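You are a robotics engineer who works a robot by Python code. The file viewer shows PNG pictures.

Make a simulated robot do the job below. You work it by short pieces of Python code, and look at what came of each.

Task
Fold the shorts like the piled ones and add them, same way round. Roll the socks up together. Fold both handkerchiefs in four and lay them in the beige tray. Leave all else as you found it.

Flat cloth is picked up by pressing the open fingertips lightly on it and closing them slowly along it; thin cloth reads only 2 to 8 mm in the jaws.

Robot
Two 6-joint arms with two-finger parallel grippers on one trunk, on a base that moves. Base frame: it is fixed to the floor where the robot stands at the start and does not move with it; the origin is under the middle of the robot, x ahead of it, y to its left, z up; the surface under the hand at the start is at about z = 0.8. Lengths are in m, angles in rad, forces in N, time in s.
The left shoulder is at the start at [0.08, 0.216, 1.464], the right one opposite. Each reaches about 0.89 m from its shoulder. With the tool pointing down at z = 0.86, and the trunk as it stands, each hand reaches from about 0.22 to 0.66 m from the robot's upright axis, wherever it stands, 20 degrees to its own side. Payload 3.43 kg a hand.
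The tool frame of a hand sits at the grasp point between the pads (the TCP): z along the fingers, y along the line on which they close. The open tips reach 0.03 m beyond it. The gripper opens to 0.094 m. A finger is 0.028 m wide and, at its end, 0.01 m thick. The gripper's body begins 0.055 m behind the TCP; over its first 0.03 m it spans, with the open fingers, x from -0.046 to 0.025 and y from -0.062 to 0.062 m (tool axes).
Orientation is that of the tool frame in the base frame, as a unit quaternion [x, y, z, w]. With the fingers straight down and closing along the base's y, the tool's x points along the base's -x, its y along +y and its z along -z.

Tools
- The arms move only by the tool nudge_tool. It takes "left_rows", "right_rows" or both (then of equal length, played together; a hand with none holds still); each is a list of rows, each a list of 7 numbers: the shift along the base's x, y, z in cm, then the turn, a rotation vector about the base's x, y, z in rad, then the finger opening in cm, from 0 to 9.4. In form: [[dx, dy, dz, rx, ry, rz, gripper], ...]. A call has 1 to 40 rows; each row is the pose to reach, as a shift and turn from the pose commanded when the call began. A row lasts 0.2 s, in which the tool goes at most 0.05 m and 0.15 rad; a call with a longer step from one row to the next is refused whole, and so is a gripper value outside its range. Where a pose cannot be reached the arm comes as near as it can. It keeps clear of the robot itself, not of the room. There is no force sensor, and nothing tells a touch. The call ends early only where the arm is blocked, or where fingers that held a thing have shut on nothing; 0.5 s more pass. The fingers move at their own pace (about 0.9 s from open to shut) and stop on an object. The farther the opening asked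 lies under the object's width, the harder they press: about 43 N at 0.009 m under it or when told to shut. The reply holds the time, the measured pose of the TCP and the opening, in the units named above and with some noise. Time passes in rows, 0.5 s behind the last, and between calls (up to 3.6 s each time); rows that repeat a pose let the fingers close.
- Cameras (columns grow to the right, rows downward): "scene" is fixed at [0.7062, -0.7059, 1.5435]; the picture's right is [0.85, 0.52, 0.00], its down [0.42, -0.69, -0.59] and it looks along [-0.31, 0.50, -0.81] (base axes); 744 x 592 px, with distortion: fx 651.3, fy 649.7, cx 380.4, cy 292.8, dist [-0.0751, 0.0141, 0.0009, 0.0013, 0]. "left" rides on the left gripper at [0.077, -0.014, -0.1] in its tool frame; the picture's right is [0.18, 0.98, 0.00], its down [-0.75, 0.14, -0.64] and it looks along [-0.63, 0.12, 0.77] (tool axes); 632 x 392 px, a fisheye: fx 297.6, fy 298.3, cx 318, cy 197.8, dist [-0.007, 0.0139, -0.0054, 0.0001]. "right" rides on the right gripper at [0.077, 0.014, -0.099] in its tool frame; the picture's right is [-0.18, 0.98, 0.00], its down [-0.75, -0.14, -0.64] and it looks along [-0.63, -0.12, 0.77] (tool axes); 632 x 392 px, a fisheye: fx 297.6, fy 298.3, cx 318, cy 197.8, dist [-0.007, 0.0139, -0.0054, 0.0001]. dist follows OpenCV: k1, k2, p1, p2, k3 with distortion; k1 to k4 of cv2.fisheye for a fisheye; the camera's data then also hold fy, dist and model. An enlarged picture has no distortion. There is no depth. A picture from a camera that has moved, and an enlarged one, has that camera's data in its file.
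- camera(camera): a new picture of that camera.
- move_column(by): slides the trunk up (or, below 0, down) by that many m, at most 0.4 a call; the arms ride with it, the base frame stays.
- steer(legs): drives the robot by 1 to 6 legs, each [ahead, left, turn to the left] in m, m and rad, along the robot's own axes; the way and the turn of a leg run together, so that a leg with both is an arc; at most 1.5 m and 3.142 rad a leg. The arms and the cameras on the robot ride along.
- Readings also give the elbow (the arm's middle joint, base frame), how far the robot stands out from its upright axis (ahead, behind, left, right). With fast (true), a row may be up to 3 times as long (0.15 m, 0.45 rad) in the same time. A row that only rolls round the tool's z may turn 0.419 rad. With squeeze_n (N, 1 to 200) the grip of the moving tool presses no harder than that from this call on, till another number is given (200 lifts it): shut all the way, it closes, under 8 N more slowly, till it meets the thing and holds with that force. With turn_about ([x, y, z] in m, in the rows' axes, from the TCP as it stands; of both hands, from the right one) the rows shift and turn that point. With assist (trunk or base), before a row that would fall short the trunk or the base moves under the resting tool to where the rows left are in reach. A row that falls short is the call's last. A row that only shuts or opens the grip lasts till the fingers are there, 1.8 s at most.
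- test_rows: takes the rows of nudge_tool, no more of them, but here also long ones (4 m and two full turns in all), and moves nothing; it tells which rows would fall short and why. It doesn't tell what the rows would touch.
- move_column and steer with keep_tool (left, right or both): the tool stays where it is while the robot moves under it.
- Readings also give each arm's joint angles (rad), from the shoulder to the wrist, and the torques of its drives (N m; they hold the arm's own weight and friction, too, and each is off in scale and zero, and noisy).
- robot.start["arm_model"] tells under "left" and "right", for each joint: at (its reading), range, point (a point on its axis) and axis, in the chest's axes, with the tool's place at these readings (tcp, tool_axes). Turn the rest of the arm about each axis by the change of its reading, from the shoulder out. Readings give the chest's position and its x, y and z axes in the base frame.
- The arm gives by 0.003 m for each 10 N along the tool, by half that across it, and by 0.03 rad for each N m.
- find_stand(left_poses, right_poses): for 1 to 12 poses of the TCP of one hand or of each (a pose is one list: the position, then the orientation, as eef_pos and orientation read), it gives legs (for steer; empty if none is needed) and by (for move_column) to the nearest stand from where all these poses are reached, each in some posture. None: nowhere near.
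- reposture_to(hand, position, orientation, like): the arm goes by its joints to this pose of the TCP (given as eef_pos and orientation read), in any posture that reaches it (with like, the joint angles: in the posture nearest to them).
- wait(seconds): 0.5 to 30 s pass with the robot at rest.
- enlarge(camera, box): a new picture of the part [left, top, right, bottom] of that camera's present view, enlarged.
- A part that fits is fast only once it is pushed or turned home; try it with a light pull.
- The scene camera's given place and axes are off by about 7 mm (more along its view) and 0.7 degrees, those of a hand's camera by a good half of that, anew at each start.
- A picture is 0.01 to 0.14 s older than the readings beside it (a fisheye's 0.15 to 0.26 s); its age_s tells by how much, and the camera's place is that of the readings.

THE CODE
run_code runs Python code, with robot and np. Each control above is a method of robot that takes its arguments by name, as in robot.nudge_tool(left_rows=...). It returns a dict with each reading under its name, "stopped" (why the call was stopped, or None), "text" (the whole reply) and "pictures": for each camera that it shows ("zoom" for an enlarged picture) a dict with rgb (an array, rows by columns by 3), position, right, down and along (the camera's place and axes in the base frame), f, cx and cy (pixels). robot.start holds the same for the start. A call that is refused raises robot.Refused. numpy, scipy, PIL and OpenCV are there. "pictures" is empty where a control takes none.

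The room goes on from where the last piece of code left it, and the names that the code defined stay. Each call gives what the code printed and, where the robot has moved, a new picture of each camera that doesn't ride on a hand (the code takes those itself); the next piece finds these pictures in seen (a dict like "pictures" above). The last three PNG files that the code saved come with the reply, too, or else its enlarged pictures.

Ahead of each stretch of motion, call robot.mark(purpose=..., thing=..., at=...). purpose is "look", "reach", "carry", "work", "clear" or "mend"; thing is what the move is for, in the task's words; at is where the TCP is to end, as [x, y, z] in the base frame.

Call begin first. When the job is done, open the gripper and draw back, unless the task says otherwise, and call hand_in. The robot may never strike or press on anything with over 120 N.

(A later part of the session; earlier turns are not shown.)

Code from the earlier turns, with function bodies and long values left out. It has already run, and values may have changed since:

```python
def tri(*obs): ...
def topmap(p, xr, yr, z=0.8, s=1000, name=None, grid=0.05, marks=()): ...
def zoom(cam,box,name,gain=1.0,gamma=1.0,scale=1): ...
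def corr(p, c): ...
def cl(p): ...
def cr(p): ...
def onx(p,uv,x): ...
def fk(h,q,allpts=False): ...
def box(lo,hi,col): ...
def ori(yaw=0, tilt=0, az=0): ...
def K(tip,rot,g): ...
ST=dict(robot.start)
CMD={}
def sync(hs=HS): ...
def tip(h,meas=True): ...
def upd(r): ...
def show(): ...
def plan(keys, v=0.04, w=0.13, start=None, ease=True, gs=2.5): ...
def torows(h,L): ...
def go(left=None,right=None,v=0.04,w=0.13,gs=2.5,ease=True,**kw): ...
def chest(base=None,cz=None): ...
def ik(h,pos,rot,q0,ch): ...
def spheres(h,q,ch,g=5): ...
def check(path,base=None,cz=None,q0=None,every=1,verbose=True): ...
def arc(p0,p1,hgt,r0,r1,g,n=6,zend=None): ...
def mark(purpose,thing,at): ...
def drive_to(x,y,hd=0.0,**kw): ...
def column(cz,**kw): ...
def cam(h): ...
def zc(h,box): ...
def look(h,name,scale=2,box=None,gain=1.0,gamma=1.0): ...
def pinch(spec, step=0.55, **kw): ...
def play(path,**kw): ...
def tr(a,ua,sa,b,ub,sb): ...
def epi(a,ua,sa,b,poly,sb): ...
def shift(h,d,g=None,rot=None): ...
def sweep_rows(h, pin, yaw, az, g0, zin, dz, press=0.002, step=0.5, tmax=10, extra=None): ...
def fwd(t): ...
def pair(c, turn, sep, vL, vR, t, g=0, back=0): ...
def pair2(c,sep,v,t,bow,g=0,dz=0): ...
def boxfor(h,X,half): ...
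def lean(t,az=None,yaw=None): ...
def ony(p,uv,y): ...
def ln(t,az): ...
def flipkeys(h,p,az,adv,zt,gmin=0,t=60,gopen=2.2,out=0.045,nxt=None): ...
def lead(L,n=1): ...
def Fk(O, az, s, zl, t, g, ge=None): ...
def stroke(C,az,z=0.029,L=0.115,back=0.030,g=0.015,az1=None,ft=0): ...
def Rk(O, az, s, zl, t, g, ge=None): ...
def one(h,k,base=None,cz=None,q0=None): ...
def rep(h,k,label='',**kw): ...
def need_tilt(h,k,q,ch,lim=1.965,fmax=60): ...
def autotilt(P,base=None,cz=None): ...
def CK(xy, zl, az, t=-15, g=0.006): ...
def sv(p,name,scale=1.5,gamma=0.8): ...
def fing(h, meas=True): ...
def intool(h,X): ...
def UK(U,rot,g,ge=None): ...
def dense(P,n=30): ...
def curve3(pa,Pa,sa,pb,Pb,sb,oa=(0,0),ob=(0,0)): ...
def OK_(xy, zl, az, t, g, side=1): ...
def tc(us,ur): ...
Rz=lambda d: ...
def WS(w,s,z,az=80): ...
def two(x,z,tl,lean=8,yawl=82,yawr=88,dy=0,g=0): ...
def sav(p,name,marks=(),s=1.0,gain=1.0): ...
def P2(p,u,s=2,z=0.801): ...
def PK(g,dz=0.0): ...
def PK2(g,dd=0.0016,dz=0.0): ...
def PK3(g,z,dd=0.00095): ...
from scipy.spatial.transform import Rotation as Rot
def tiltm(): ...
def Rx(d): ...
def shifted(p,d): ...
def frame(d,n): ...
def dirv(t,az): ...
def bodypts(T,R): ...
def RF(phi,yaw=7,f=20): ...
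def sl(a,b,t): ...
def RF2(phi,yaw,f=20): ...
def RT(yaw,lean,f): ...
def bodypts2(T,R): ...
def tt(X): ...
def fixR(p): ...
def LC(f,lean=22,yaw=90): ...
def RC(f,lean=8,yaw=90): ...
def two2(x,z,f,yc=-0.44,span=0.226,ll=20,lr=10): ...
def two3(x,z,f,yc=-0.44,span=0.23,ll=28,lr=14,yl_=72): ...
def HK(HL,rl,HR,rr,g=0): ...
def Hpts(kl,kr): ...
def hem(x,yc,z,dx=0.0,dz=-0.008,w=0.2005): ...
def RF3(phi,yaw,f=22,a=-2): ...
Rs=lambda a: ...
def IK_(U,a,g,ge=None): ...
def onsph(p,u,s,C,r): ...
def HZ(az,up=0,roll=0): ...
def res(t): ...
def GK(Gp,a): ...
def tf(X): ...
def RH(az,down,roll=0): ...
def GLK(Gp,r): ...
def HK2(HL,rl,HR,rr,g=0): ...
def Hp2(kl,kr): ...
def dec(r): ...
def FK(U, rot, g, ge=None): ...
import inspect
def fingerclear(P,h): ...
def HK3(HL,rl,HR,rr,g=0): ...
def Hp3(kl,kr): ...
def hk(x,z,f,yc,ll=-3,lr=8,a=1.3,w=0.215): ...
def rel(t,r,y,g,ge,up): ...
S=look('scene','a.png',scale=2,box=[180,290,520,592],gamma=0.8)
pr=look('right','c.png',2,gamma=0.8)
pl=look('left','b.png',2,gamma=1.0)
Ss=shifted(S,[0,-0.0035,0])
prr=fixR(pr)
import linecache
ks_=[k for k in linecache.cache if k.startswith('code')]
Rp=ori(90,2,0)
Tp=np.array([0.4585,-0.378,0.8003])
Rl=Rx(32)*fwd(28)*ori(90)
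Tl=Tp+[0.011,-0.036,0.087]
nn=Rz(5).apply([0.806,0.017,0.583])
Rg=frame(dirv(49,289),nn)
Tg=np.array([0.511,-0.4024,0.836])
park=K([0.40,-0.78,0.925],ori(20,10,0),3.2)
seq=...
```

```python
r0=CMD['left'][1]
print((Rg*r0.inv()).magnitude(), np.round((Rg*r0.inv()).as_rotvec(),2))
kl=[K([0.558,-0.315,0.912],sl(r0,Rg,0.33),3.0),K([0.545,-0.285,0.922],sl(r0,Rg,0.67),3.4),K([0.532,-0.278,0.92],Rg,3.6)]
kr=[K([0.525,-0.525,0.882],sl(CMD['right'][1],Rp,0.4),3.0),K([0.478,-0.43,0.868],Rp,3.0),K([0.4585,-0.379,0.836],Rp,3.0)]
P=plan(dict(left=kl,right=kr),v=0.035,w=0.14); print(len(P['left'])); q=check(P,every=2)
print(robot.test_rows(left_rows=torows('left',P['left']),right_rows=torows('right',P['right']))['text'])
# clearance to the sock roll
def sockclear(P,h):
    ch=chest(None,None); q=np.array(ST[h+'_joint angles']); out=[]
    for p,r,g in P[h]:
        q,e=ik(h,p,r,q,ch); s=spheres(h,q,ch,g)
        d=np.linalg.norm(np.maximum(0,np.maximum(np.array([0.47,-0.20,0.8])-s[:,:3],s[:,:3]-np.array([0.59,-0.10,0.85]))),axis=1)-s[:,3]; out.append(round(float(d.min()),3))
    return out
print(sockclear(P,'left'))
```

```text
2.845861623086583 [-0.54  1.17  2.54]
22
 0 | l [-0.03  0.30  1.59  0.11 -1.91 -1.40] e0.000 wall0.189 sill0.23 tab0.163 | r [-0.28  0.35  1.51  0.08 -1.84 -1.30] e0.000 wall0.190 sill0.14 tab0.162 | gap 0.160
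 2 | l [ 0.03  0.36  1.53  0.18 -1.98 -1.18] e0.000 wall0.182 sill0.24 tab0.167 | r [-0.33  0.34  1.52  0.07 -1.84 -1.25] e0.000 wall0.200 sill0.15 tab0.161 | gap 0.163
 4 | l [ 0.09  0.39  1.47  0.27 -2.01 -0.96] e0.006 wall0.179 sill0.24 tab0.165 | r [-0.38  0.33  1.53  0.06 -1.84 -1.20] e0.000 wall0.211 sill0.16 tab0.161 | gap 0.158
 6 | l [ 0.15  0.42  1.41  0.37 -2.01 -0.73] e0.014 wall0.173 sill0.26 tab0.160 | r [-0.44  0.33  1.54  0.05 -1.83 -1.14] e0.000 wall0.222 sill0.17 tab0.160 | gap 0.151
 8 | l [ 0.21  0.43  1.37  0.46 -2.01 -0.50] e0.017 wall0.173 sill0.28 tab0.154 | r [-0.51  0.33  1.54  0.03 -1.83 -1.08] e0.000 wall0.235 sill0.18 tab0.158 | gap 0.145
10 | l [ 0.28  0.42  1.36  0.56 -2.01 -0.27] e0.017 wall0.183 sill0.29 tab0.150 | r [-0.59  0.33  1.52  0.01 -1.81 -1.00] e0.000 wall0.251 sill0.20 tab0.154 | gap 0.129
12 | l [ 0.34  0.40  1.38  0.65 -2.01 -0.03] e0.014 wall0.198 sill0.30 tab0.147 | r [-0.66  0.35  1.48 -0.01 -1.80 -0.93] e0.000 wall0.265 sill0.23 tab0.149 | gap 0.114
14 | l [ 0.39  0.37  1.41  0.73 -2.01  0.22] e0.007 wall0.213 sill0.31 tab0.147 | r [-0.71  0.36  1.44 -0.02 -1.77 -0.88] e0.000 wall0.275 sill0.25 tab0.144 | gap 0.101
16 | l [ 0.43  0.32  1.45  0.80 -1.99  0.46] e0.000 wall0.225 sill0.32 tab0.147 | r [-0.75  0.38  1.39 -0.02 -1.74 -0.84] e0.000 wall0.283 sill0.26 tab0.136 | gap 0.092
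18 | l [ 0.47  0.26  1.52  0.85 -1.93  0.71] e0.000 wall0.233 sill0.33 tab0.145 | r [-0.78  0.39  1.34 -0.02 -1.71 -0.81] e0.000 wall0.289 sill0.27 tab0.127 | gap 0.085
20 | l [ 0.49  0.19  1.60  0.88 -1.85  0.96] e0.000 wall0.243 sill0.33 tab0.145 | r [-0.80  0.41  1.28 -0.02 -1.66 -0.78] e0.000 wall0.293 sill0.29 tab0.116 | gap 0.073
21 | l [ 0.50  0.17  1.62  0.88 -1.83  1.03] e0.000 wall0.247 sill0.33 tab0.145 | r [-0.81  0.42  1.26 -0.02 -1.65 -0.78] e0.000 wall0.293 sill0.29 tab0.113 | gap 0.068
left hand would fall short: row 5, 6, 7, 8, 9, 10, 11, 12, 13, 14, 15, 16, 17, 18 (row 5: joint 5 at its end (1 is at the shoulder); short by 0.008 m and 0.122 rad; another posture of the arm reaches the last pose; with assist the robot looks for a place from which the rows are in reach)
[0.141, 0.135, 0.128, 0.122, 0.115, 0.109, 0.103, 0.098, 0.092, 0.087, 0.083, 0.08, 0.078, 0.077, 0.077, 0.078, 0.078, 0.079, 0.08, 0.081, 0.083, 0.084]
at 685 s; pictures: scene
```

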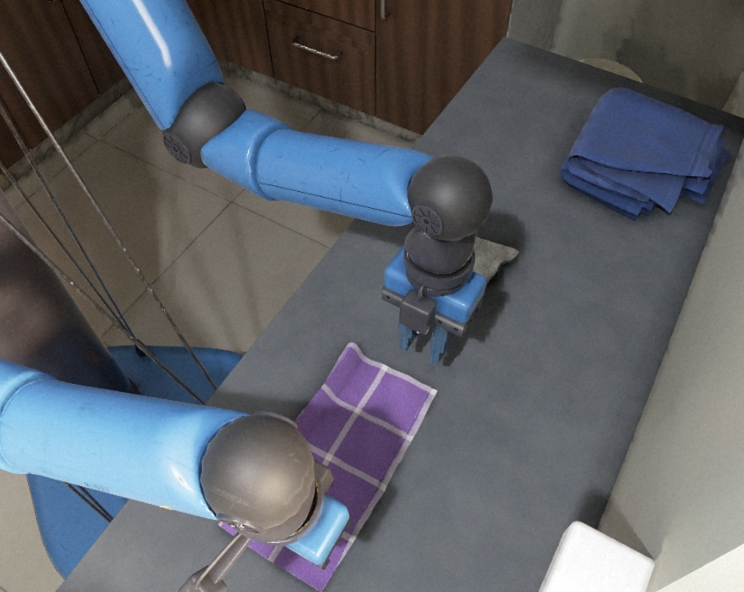

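```python
def swt(a,b,t):
    za,zb=a.apply([0,0,1]),b.apply([0,0,1]); ax=np.cross(za,zb); an=np.arctan2(np.linalg.norm(ax),za@zb); ax=ax/(np.linalg.norm(ax)+1e-12)
    sw=Rot.from_rotvec(ax*an); tw=((sw*a).inv()*b).as_rotvec()[2]
    return Rot.from_rotvec(ax*an*t)*a*Rot.from_rotvec([0,0,tw*t])
kl=[K([0.555,-0.322,0.905],swt(r0,Rg,0.25),3.0),K([0.549,-0.298,0.918],swt(r0,Rg,0.5),3.2),K([0.541,-0.283,0.922],swt(r0,Rg,0.75),3.4),K([0.532,-0.278,0.92],Rg,3.6)]
kr=[K([0.535,-0.545,0.883],sl(CMD['right'][1],Rp,0.35),3.0),K([0.50,-0.475,0.878],sl(CMD['right'][1],Rp,0.7),3.0),K([0.470,-0.41,0.862],Rp,3.0),K([0.4585,-0.379,0.836],Rp,3.0)]
P=plan(dict(left=kl,right=kr),v=0.035,w=0.144); print(len(P['left'])); q=check(P,every=4)
print(min(sockclear(P,'left')))
mark('reach','purple handkerchief',kr[-1][0])
print(play(P)); show()
pr=look('right','c.png',2,gamma=0.8); pl=look('left','b.png',2)
S=look('scene','a.png',scale=2,box=[260,260,480,440],gamma=0.8)
```

```text
22
 0 | l [-0.03  0.28  1.61  0.11 -1.89 -1.40] e0.000 wall0.192 sill0.23 tab0.164 | r [-0.28  0.35  1.51  0.08 -1.84 -1.30] e0.000 wall0.190 sill0.14 tab0.162 | gap 0.161
 4 | l [ 0.10  0.26  1.68  0.26 -1.90 -0.93] e0.000 wall0.205 sill0.26 tab0.174 | r [-0.38  0.33  1.53  0.06 -1.84 -1.20] e0.000 wall0.210 sill0.16 tab0.161 | gap 0.158
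 8 | l [ 0.22  0.24  1.71  0.42 -1.90 -0.46] e0.000 wall0.225 sill0.30 tab0.173 | r [-0.52  0.33  1.53  0.02 -1.83 -1.07] e0.000 wall0.237 sill0.19 tab0.158 | gap 0.131
12 | l [ 0.32  0.22  1.70  0.58 -1.89  0.02] e0.000 wall0.234 sill0.31 tab0.164 | r [-0.66  0.35  1.48 -0.00 -1.80 -0.93] e0.000 wall0.264 sill0.23 tab0.150 | gap 0.106
16 | l [ 0.42  0.20  1.68  0.72 -1.86  0.49] e0.000 wall0.245 sill0.32 tab0.154 | r [-0.76  0.38  1.38 -0.02 -1.74 -0.83] e0.000 wall0.284 sill0.26 tab0.136 | gap 0.085
20 | l [ 0.49  0.18  1.63  0.86 -1.84  0.96] e0.000 wall0.245 sill0.33 tab0.146 | r [-0.81  0.41  1.28 -0.02 -1.66 -0.78] e0.000 wall0.293 sill0.29 tab0.116 | gap 0.073
21 | l [ 0.50  0.17  1.62  0.88 -1.83  1.03] e0.000 wall0.247 sill0.33 tab0.145 | r [-0.81  0.42  1.26 -0.02 -1.65 -0.78] e0.000 wall0.293 sill0.29 tab0.113 | gap 0.068
0.08
True
left tip [ 0.5317 -0.2781  0.92  ] err mm [-0.3 -0.1  0. ] rot 0.001 open 0.0367 q [0.504, 0.169, 0.0, 1.625, 0.881, -1.834, 1.025] tau [-1.04, 11.89, 0.91, 8.34, 0.99, 0.02, 0.09]
right tip [ 0.4587 -0.3797  0.8359] err mm [ 0.2 -0.7 -0.1] rot 0.006 open 0.0307 q [-0.81, 0.415, 0.0, 1.262, -0.021, -1.651, -0.775] tau [0.14, 13.1, -0.11, 5.0, -0.06, 0.08, -0.18]
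t 690.3 base [0.0233, -0.5191, -0.014] chest [0.0242, -0.5211, 1.3905]
at 690 s; pictures: scene, c.png, b.png, a.png
```

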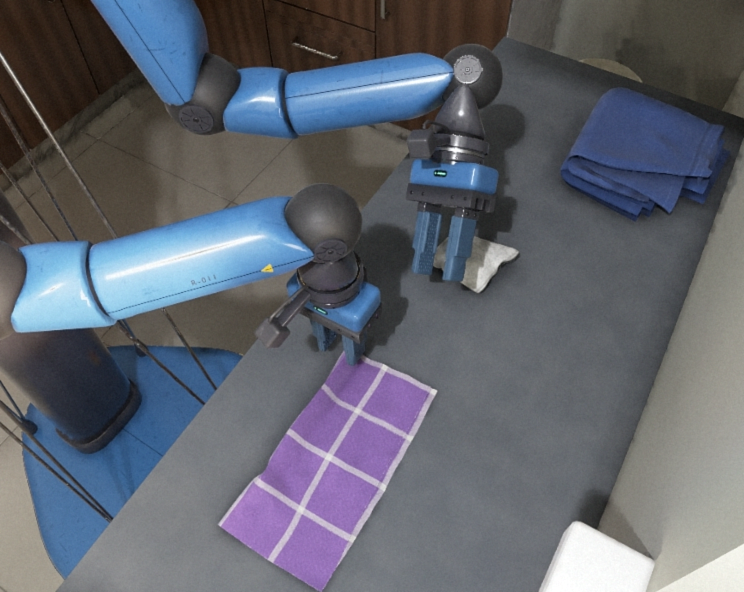

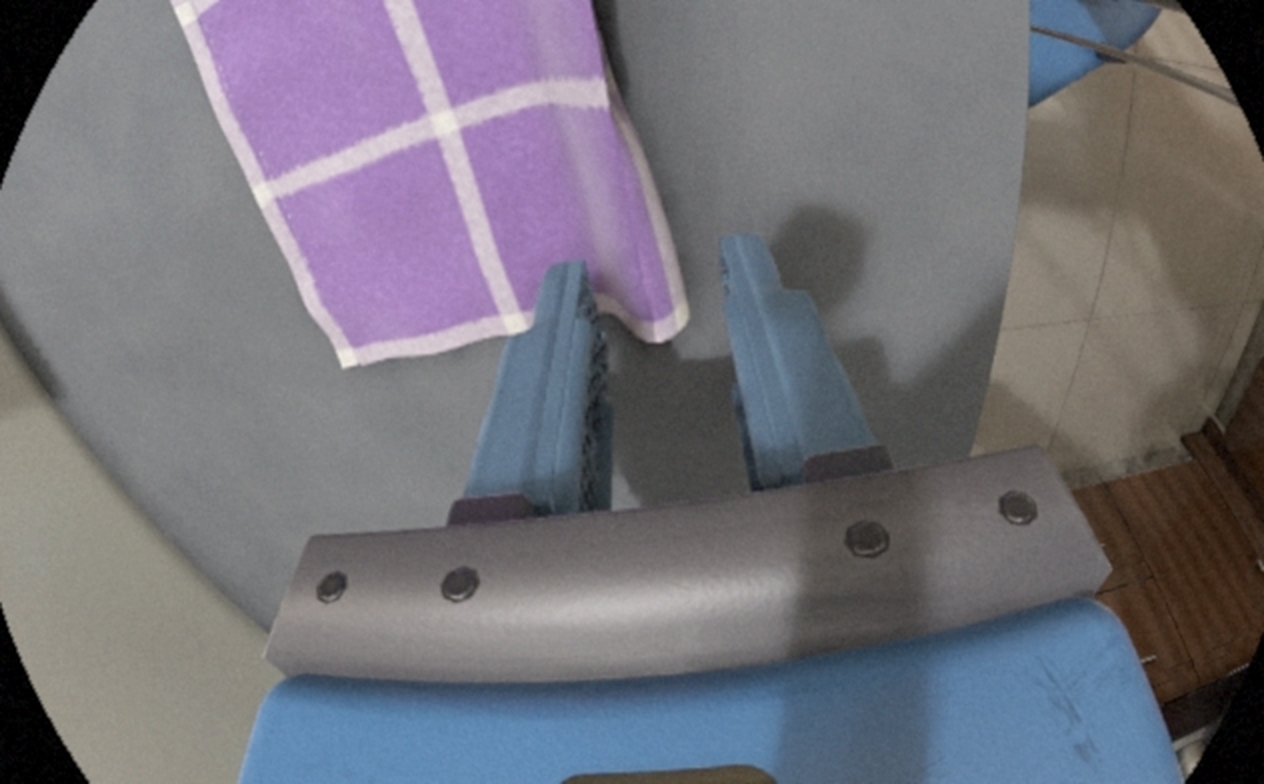

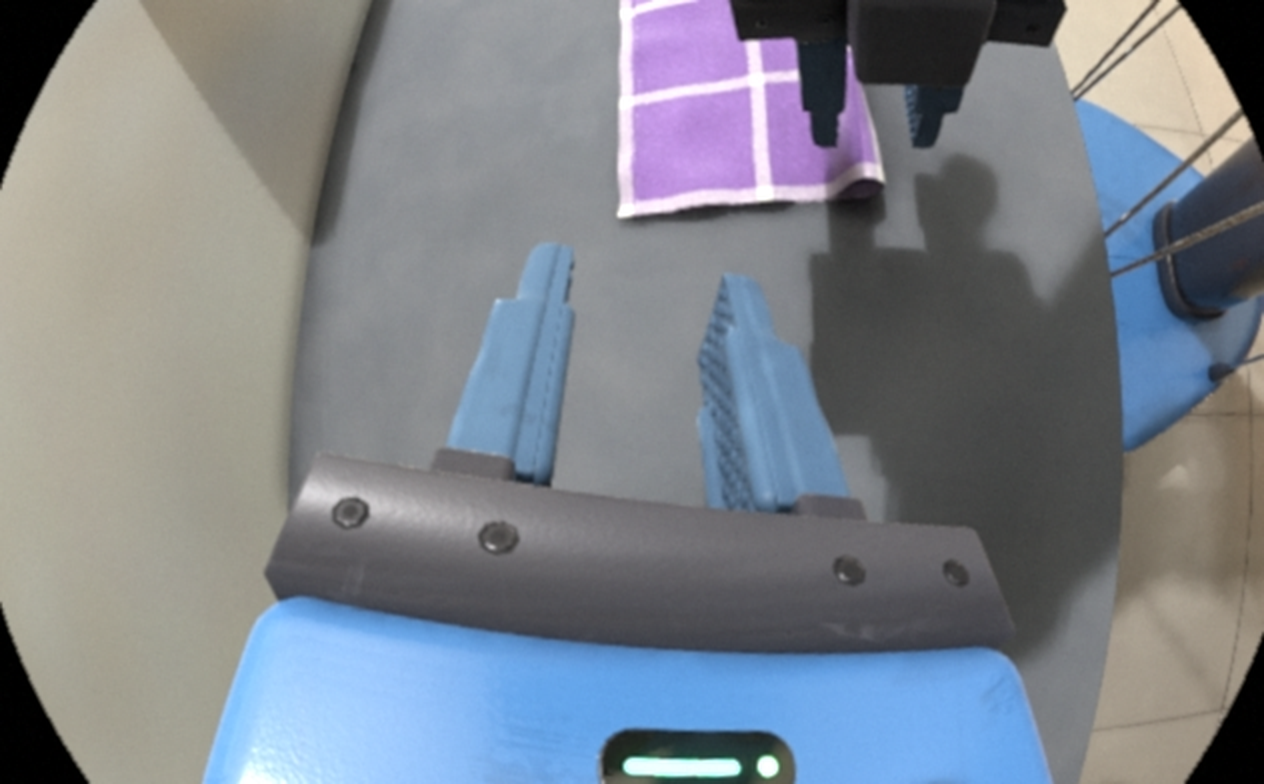

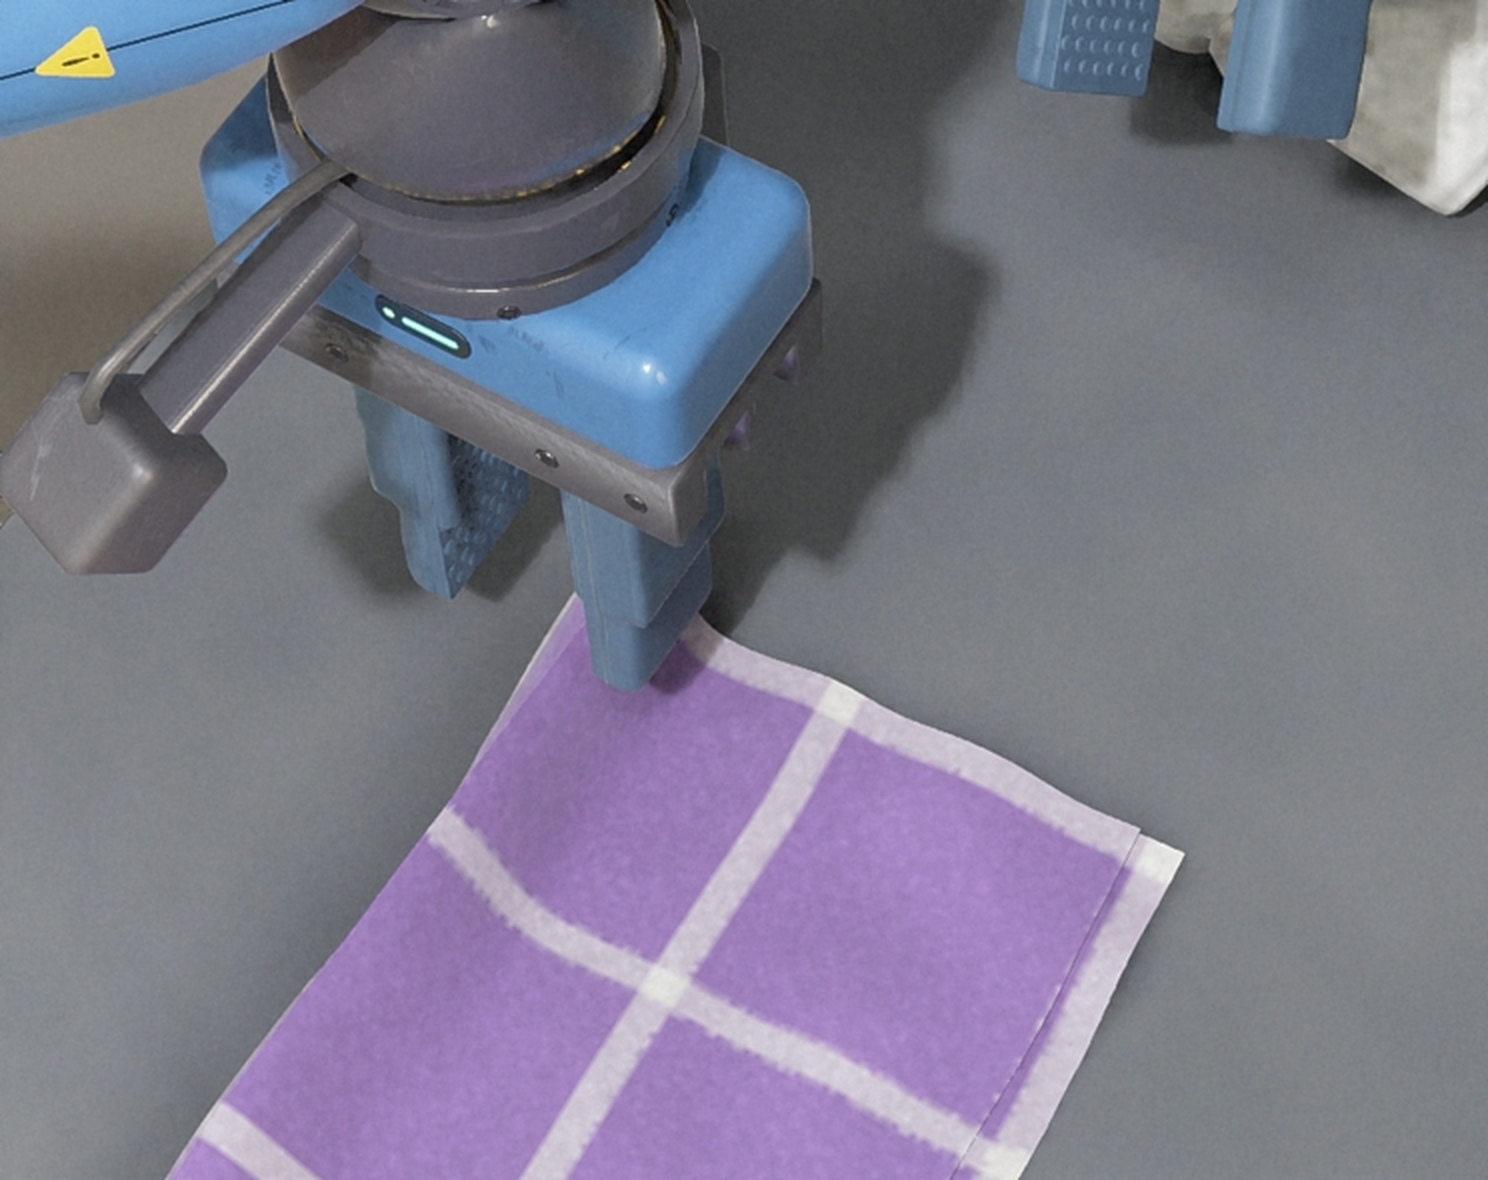

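```python
Rf=fixR(pr)
print('loop outer',tr(Rf,(689,315),2,pl,(885,181),2),'loop top',tr(Rf,(660,342),2,pl,(865,178),2),'stripe',tr(Rf,(517,332),2,pl,(766,200),2),'O',tr(Rf,(343,367),2,pl,(617,217),2))
for z in (0.806,0.81,0.814): print(z,P2(Rf,(689,310),2,z),P2(Rf,(660,205),2,z),P2(Rf,(610,92),2,z))
Lz=look('left','b.png',1.5,box=[380,30,490,130],gain=1.2)
```

```text
loop outer (array([ 0.4539, -0.3602,  0.8126]), np.float64(0.0021)) loop top (array([ 0.4634, -0.3576,  0.821 ]), np.float64(0.0022)) stripe (array([ 0.5104, -0.357 ,  0.8032]), np.float64(0.0007)) O (array([ 0.5841, -0.3545,  0.8026]), np.float64(0.0002))
0.806 [ 0.4518 -0.3575  0.806 ] [ 0.455 -0.394  0.806] [ 0.4624 -0.4289  0.806 ]
0.81 [ 0.4517 -0.36    0.81  ] [ 0.4548 -0.3957  0.81  ] [ 0.4619 -0.4297  0.81  ]
0.814 [ 0.4515 -0.3625  0.814 ] [ 0.4545 -0.3973  0.814 ] [ 0.4615 -0.4304  0.814 ]
at 690 s; pictures: b.png
```

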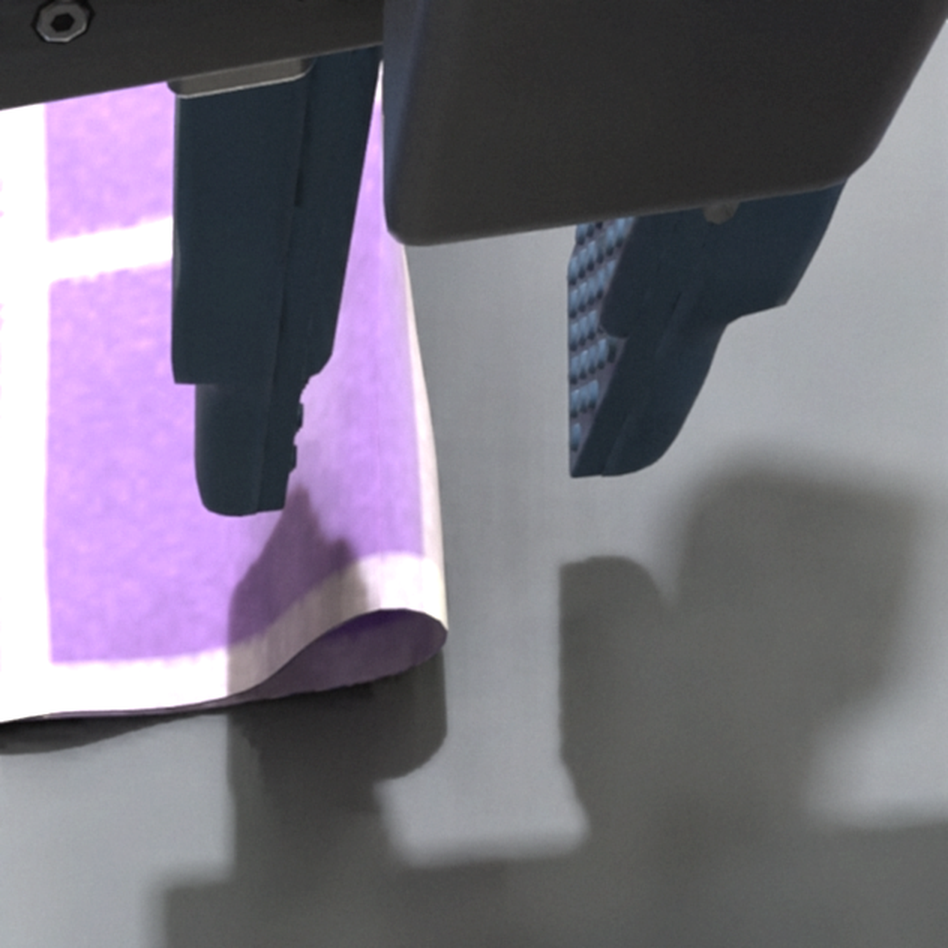

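```python
Rp=ori(90+2,2,0); yv=Rp.apply([0,1,0]); print(yv)
def PK(xf,z,g,ge=None):   # far finger's inner face at xf
    ge=g if ge is None else ge
    return K(np.array([xf,-0.3785,z])+yv*ge/200,Rp,g)
rows=[PK(0.4765,0.826,3.0),PK(0.477,0.814,3.0),PK(0.477,0.806,3.0),PK(0.477,0.8012,3.0),PK(0.477,0.8008,2.6,2.9),PK(0.4765,0.8008,2.1,2.45),PK(0.476,0.8008,1.6,1.95),PK(0.475,0.8008,1.1,1.45),PK(0.474,0.8009,0.5,0.9),PK(0.473,0.8012,0.0,0.45),PK(0.4725,0.8020,0.0,0.35),PK(0.4725,0.8030,0.0,0.35)]
mark('reach','purple handkerchief',rows[-1][0])
print(play(dict(right=rows))); show()
pr=look('right','c.png',2,gamma=0.8); Lz=look('left','b.png',1.5,box=[290,10,500,150],gain=1.1)
S=look('scene','a.png',scale=2,box=[260,290,480,470],gamma=0.8)
```

```text
[-0.9988 -0.0349 -0.0349]
True
left tip [ 0.5318 -0.2782  0.92  ] err mm [-0.2 -0.2  0. ] rot 0.002 open 0.0367 q [0.504, 0.171, 0.0, 1.627, 0.881, -1.836, 1.023] tau [-0.91, 11.77, 1.16, 8.08, 1.03, 0.08, 0.16]
right tip [ 0.4704 -0.3798  0.8024] err mm [-0.4 -1.2 -0.5] rot 0.007 open 0.0093 q [-0.792, 0.452, 0.0, 1.098, -0.017, -1.527, -0.827] tau [0.42, 13.82, -0.15, 4.53, -0.23, 0.23, -0.14]
t 693.7 base [0.0233, -0.519, -0.014] chest [0.0242, -0.5211, 1.3904]
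at 694 s; pictures: scene, c.png, b.png, a.png
```

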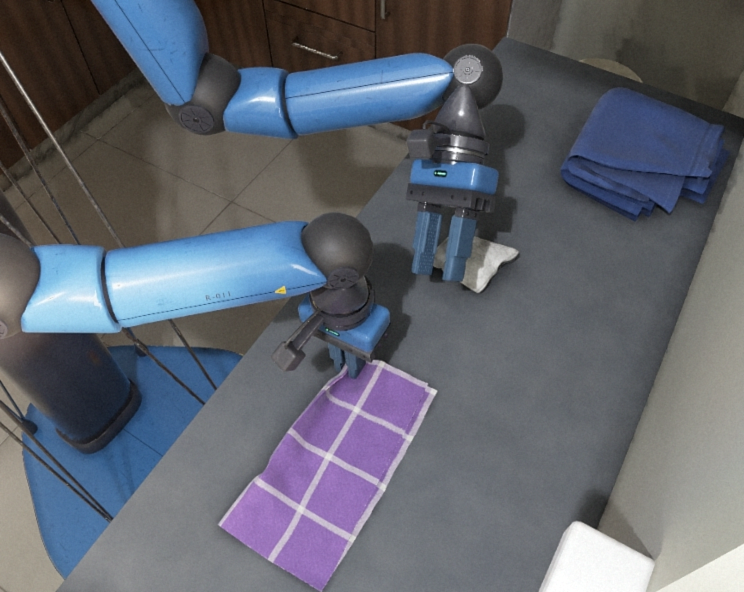

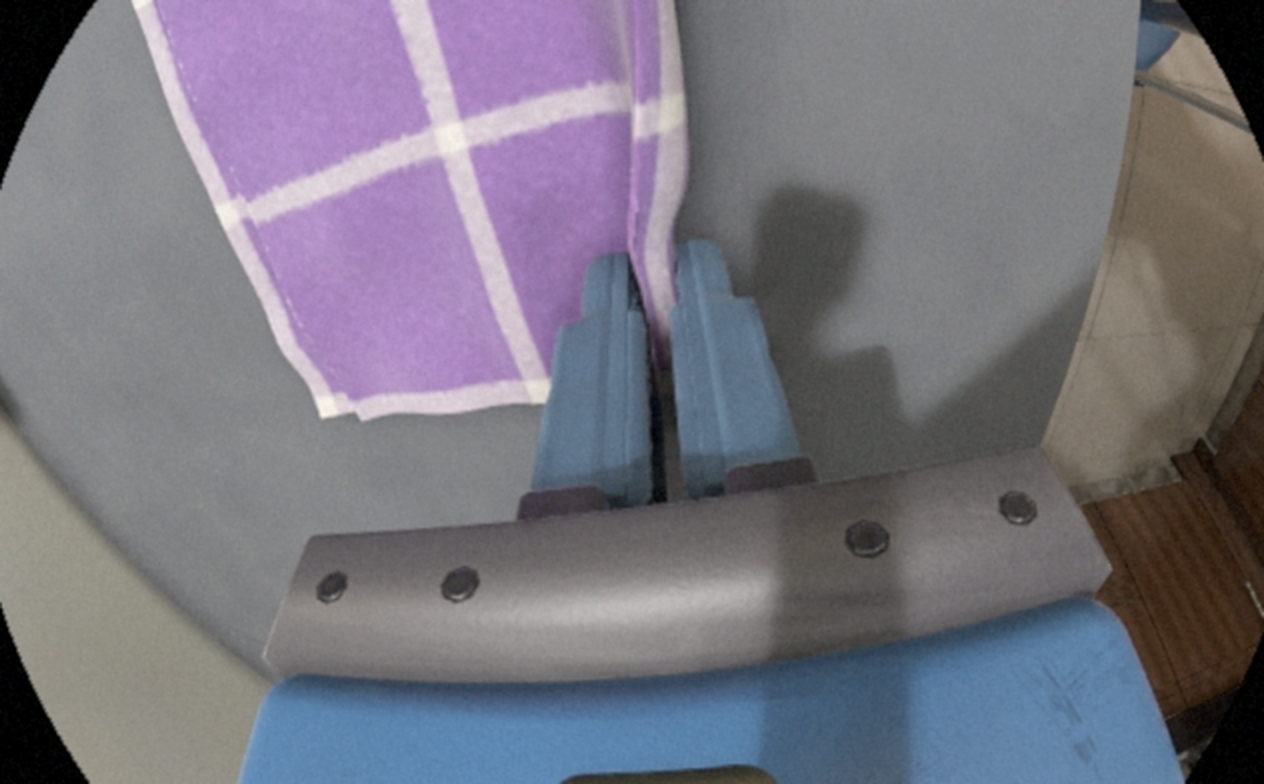

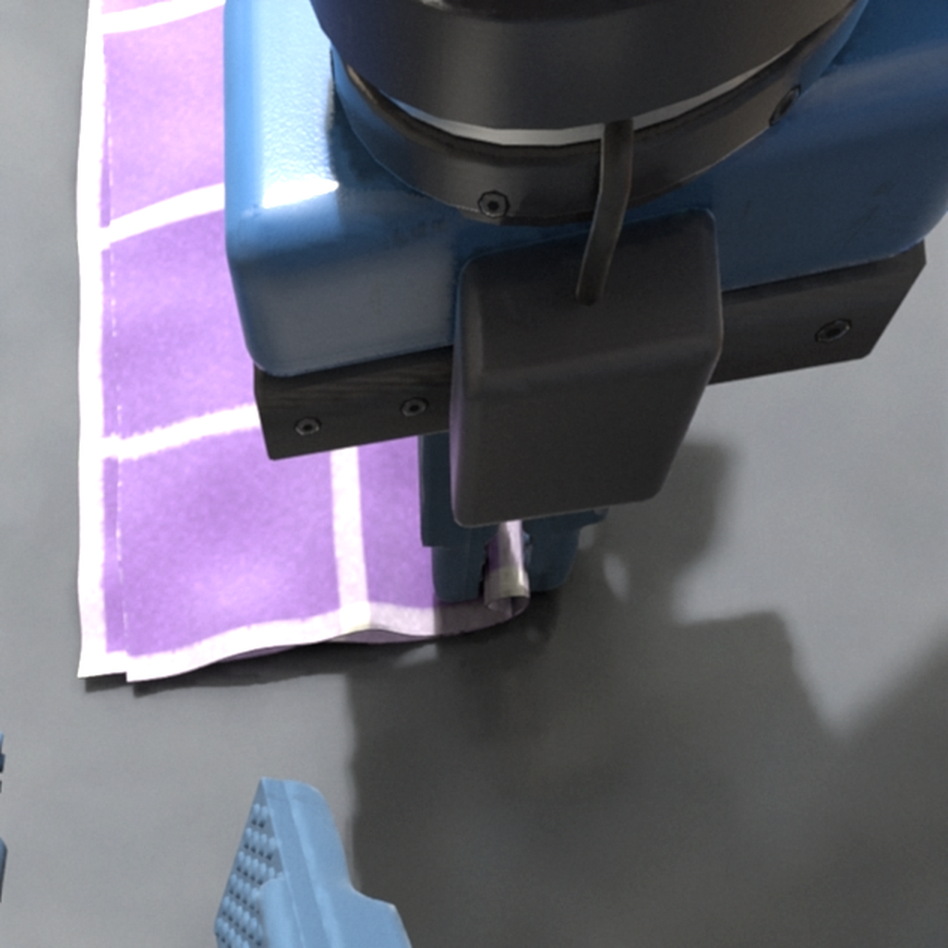

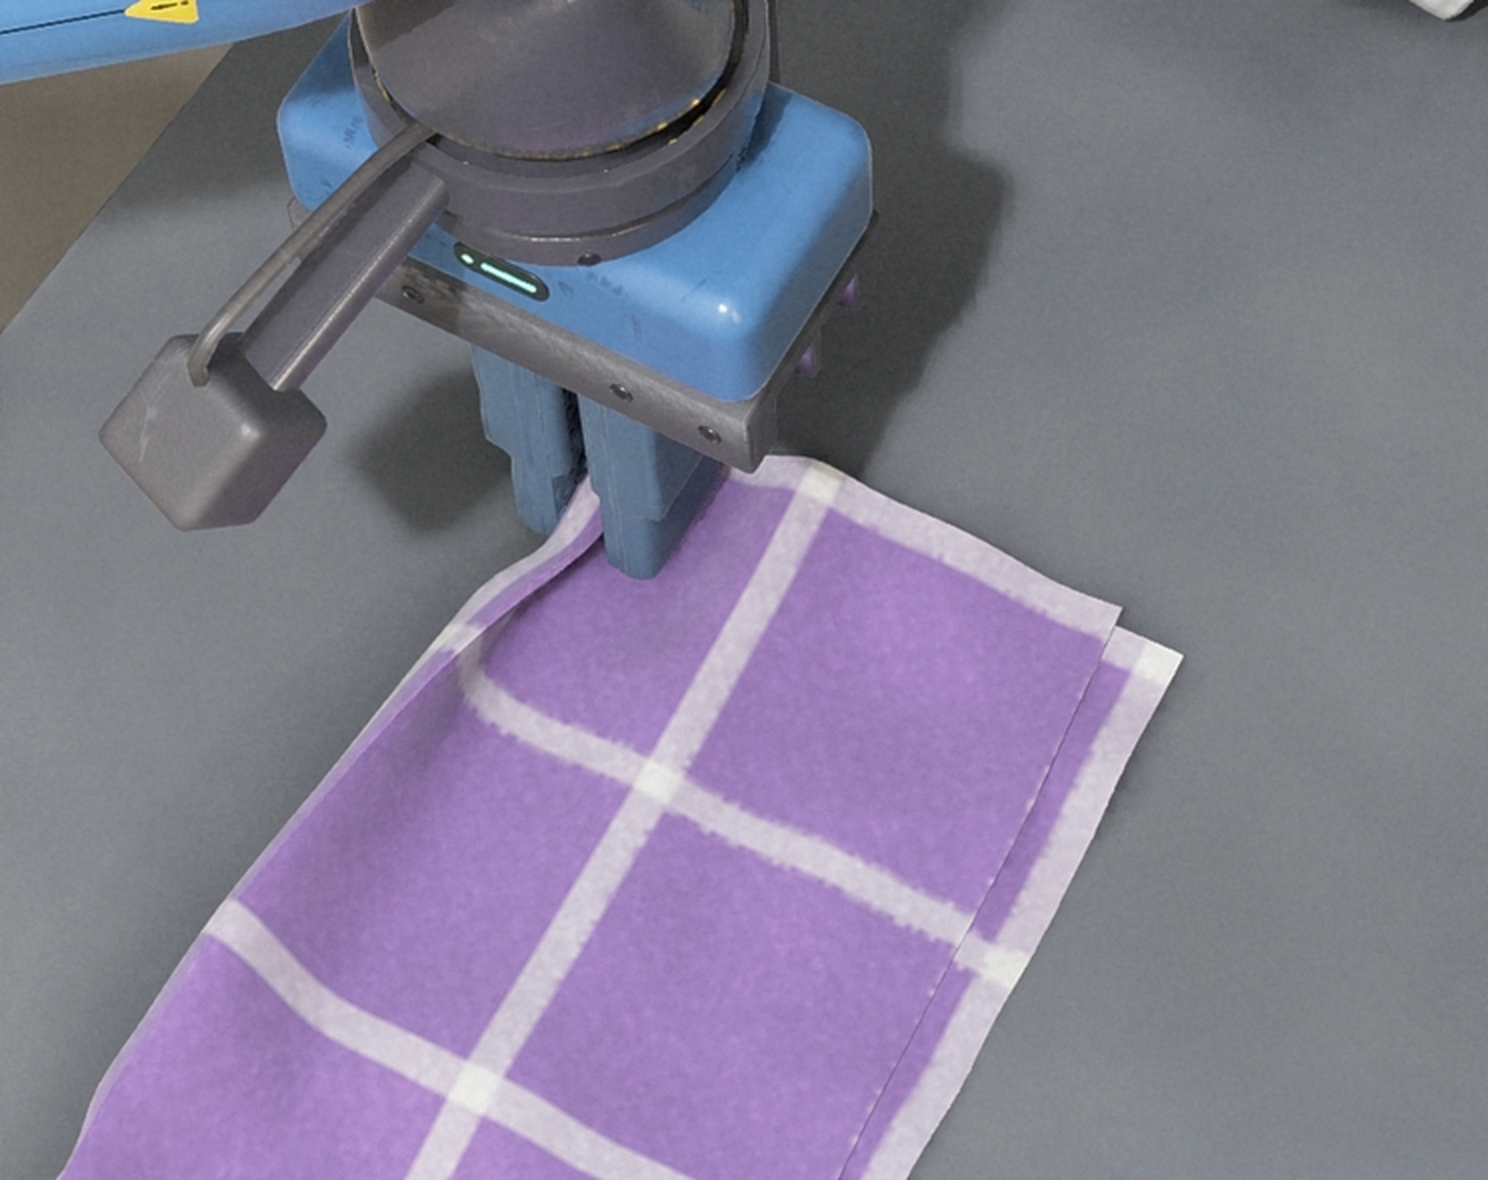

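```python
T0=tip('right',False); Tl=np.array([0.4715,-0.4145,0.8875])
kr=[K([0.4705,-0.3825,0.826],sl(Rp,Rl,0.2),0),K([0.471,-0.3965,0.8605],sl(Rp,Rl,0.6),0),K(Tl,Rl,0)]
kl=[K([0.535,-0.286,0.912],Rg,3.7),K([0.538,-0.30,0.903],Rg,3.8),K([0.540,-0.318,0.893],Rg,3.9)]
P=plan(dict(left=kl,right=kr),v=0.018,w=0.11); print(len(P['right'])); q=check(P,every=3)
mark('work','purple handkerchief',kr[-1][0])
print(play(P)); show()
S10=look('scene','a.png',2,box=[270,270,490,470],gamma=0.8); L10=look('left','b.png',2); R10=look('right','c.png',2)
```

```text
8
 0 | l [ 0.49  0.17  1.61  0.88 -1.82  1.02] e0.000 wall0.245 sill0.33 tab0.141 | r [-0.79  0.40  1.20 -0.02 -1.53 -0.82] e0.000 wall0.285 sill0.29 tab0.088 | gap 0.063
 3 | l [ 0.45  0.16  1.59  0.87 -1.77  1.02] e0.000 wall0.241 sill0.32 tab0.130 | r [-0.75  0.18  1.60  0.02 -1.41 -0.78] e0.000 wall0.306 sill0.28 tab0.115 | gap 0.098
 6 | l [ 0.41  0.14  1.58  0.87 -1.72  1.03] e0.000 wall0.239 sill0.31 tab0.120 | r [-0.70 -0.02  1.83  0.07 -1.14 -0.76] e0.000 wall0.328 sill0.28 tab0.121 | gap 0.096
 7 | l [ 0.40  0.14  1.58  0.86 -1.71  1.03] e0.000 wall0.239 sill0.31 tab0.118 | r [-0.69 -0.05  1.85  0.08 -1.08 -0.76] e0.000 wall0.332 sill0.28 tab0.118 | gap 0.097
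True
left tip [ 0.5401 -0.3188  0.893 ] err mm [ 0.1 -0.8  0. ] rot 0.002 open 0.0398 q [0.407, 0.138, 0.0, 1.583, 0.864, -1.714, 1.028] tau [-1.08, 11.93, 1.06, 8.43, 1.05, 0.08, 0.15]
right tip [ 0.4712 -0.4152  0.8868] err mm [-0.3 -0.7 -0.7] rot 0.003 open 0.0084 q [-0.698, -0.054, 0.0, 1.852, 0.077, -1.075, -0.757] tau [0.02, 6.75, -0.21, 5.38, 0.03, 1.29, -0.19]
t 696.2 base [0.0233, -0.519, -0.014] chest [0.0242, -0.5213, 1.3905]
at 696 s; pictures: scene, a.png, b.png, c.png
```

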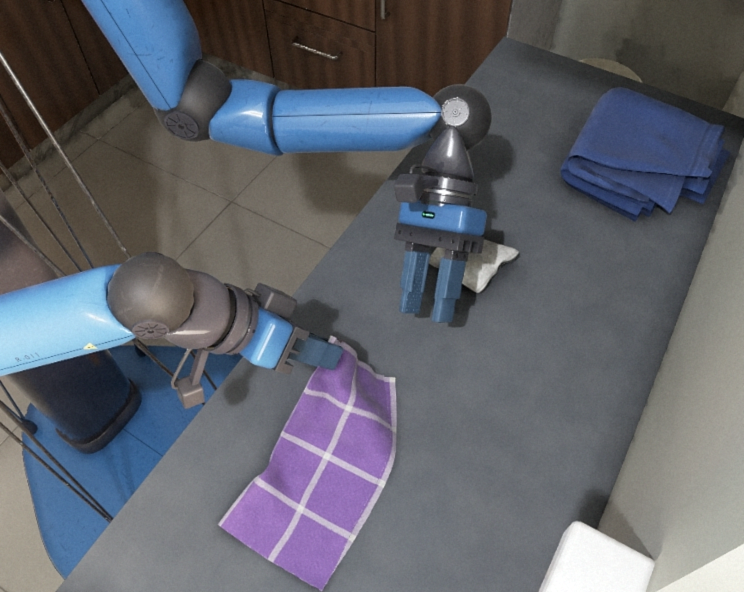

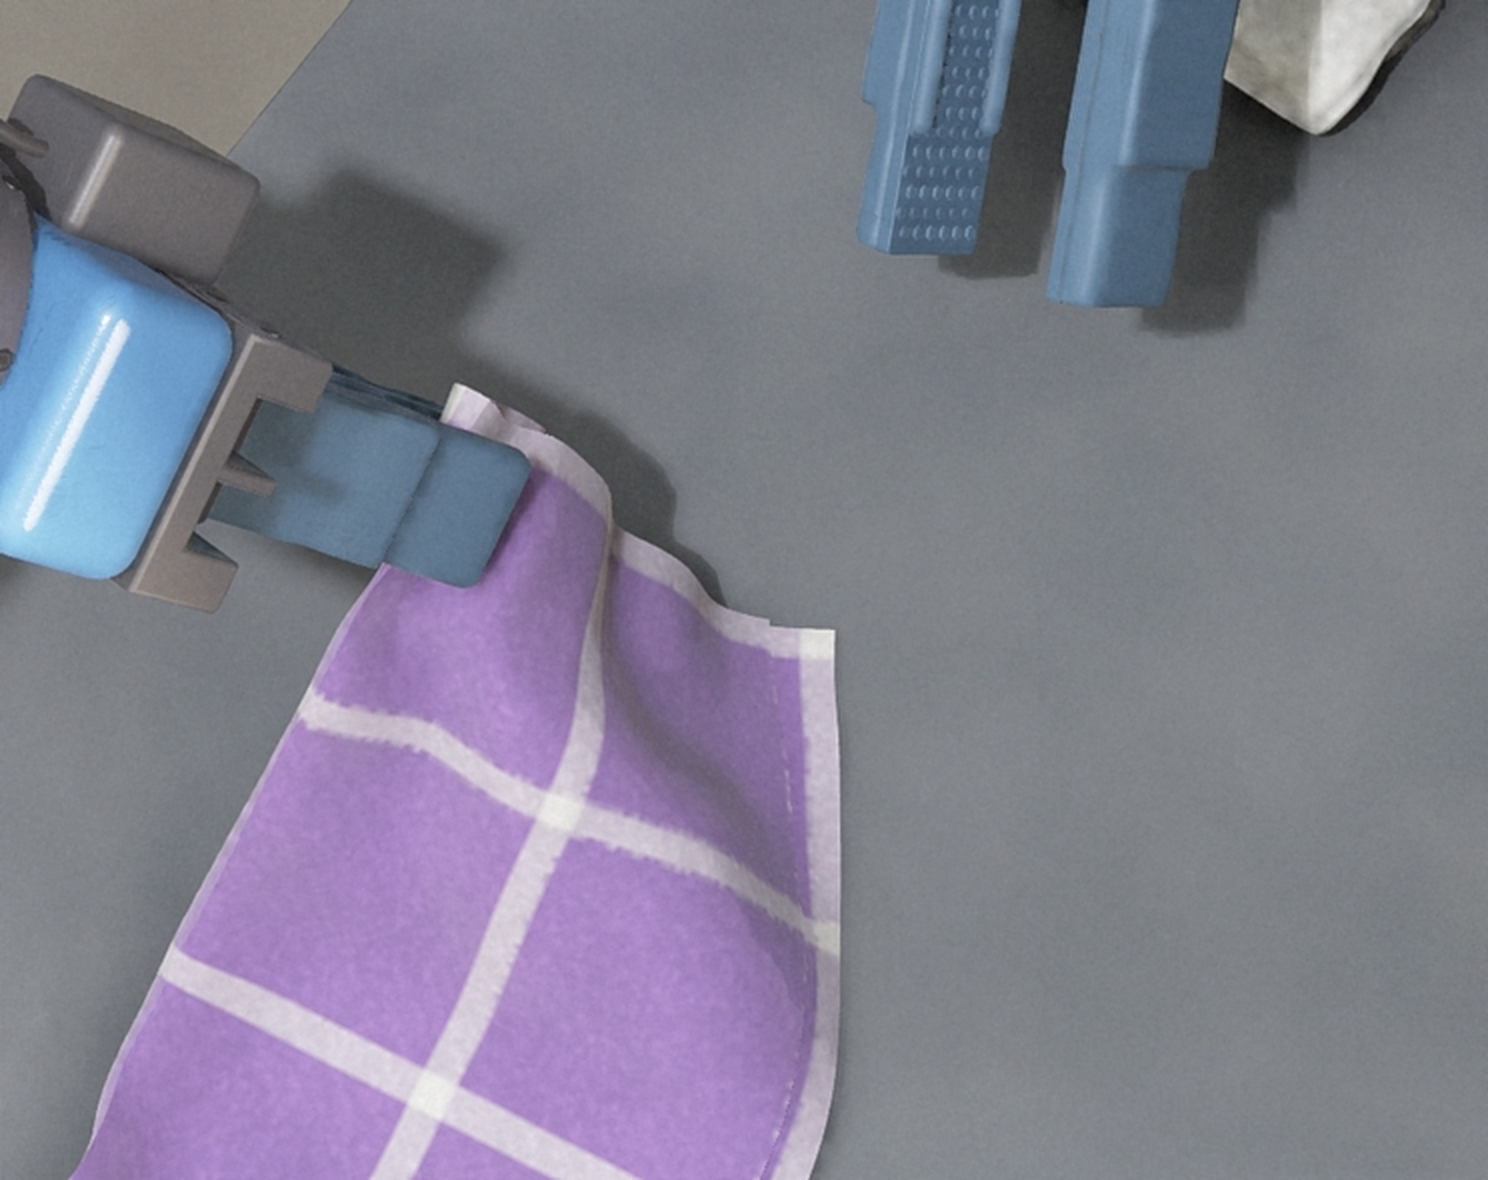

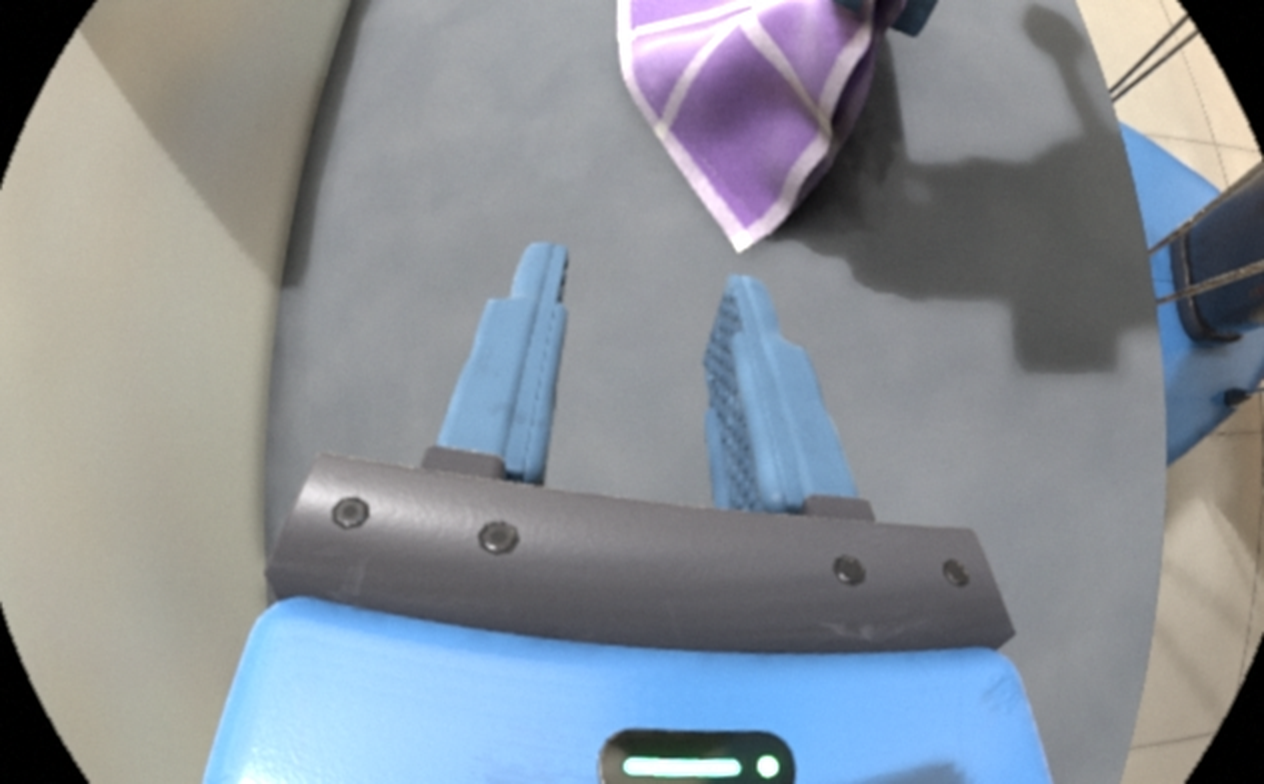

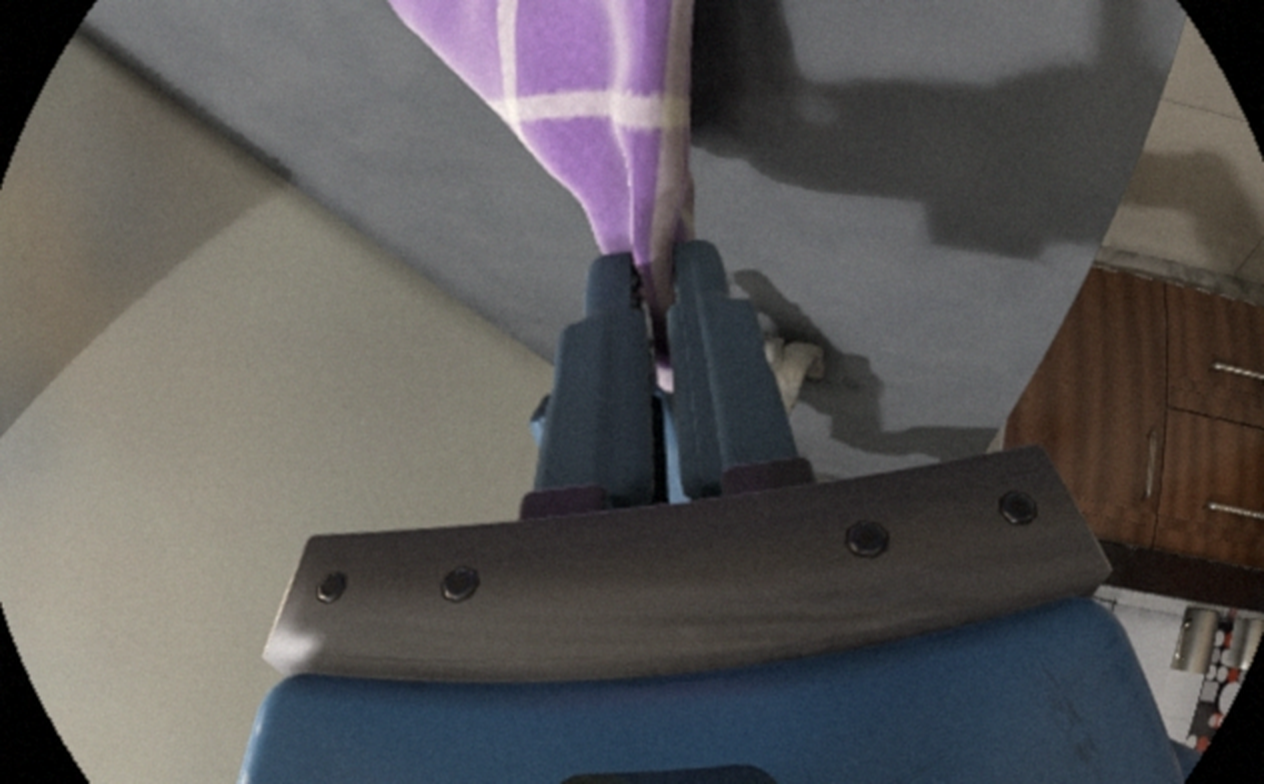

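```python
Ss=shifted(S10,np.array([0.001,-0.0045,0]))
Lz=look('left','b.png',2,box=[300,0,470,135],gain=1.3,gamma=0.7)
pts={}
for n,a,b in [('stripe',(611,520),(831,135)),('cross',(562,813),(745,16)),('corner',(834,630),(740,252)),('farq',(838,938),(657,132))]:
    pts[n],e=tr(Ss,a,2,L10,b,2); print(n,pts[n],e)
print('corner on table',P2(L10,(740,252),2,0.802),P2(Ss,(834,630),2,0.802))
print('cross R',tr(fixR(R10),(510,110),2,L10,(745,16),2))
```

```text
stripe [ 0.4873 -0.3872  0.8509] 0.0009
cross [ 0.5142 -0.4475  0.8488] 0.0014
corner [ 0.5276 -0.363   0.8028] 0.0001
farq [ 0.5644 -0.4246  0.8027] 0.0002
corner on table [ 0.5278 -0.3632  0.802 ] [ 0.5272 -0.3627  0.802 ]
cross R (array([ 0.5156, -0.4484,  0.847 ]), np.float64(0.0001))
at 696 s; pictures: b.png
```

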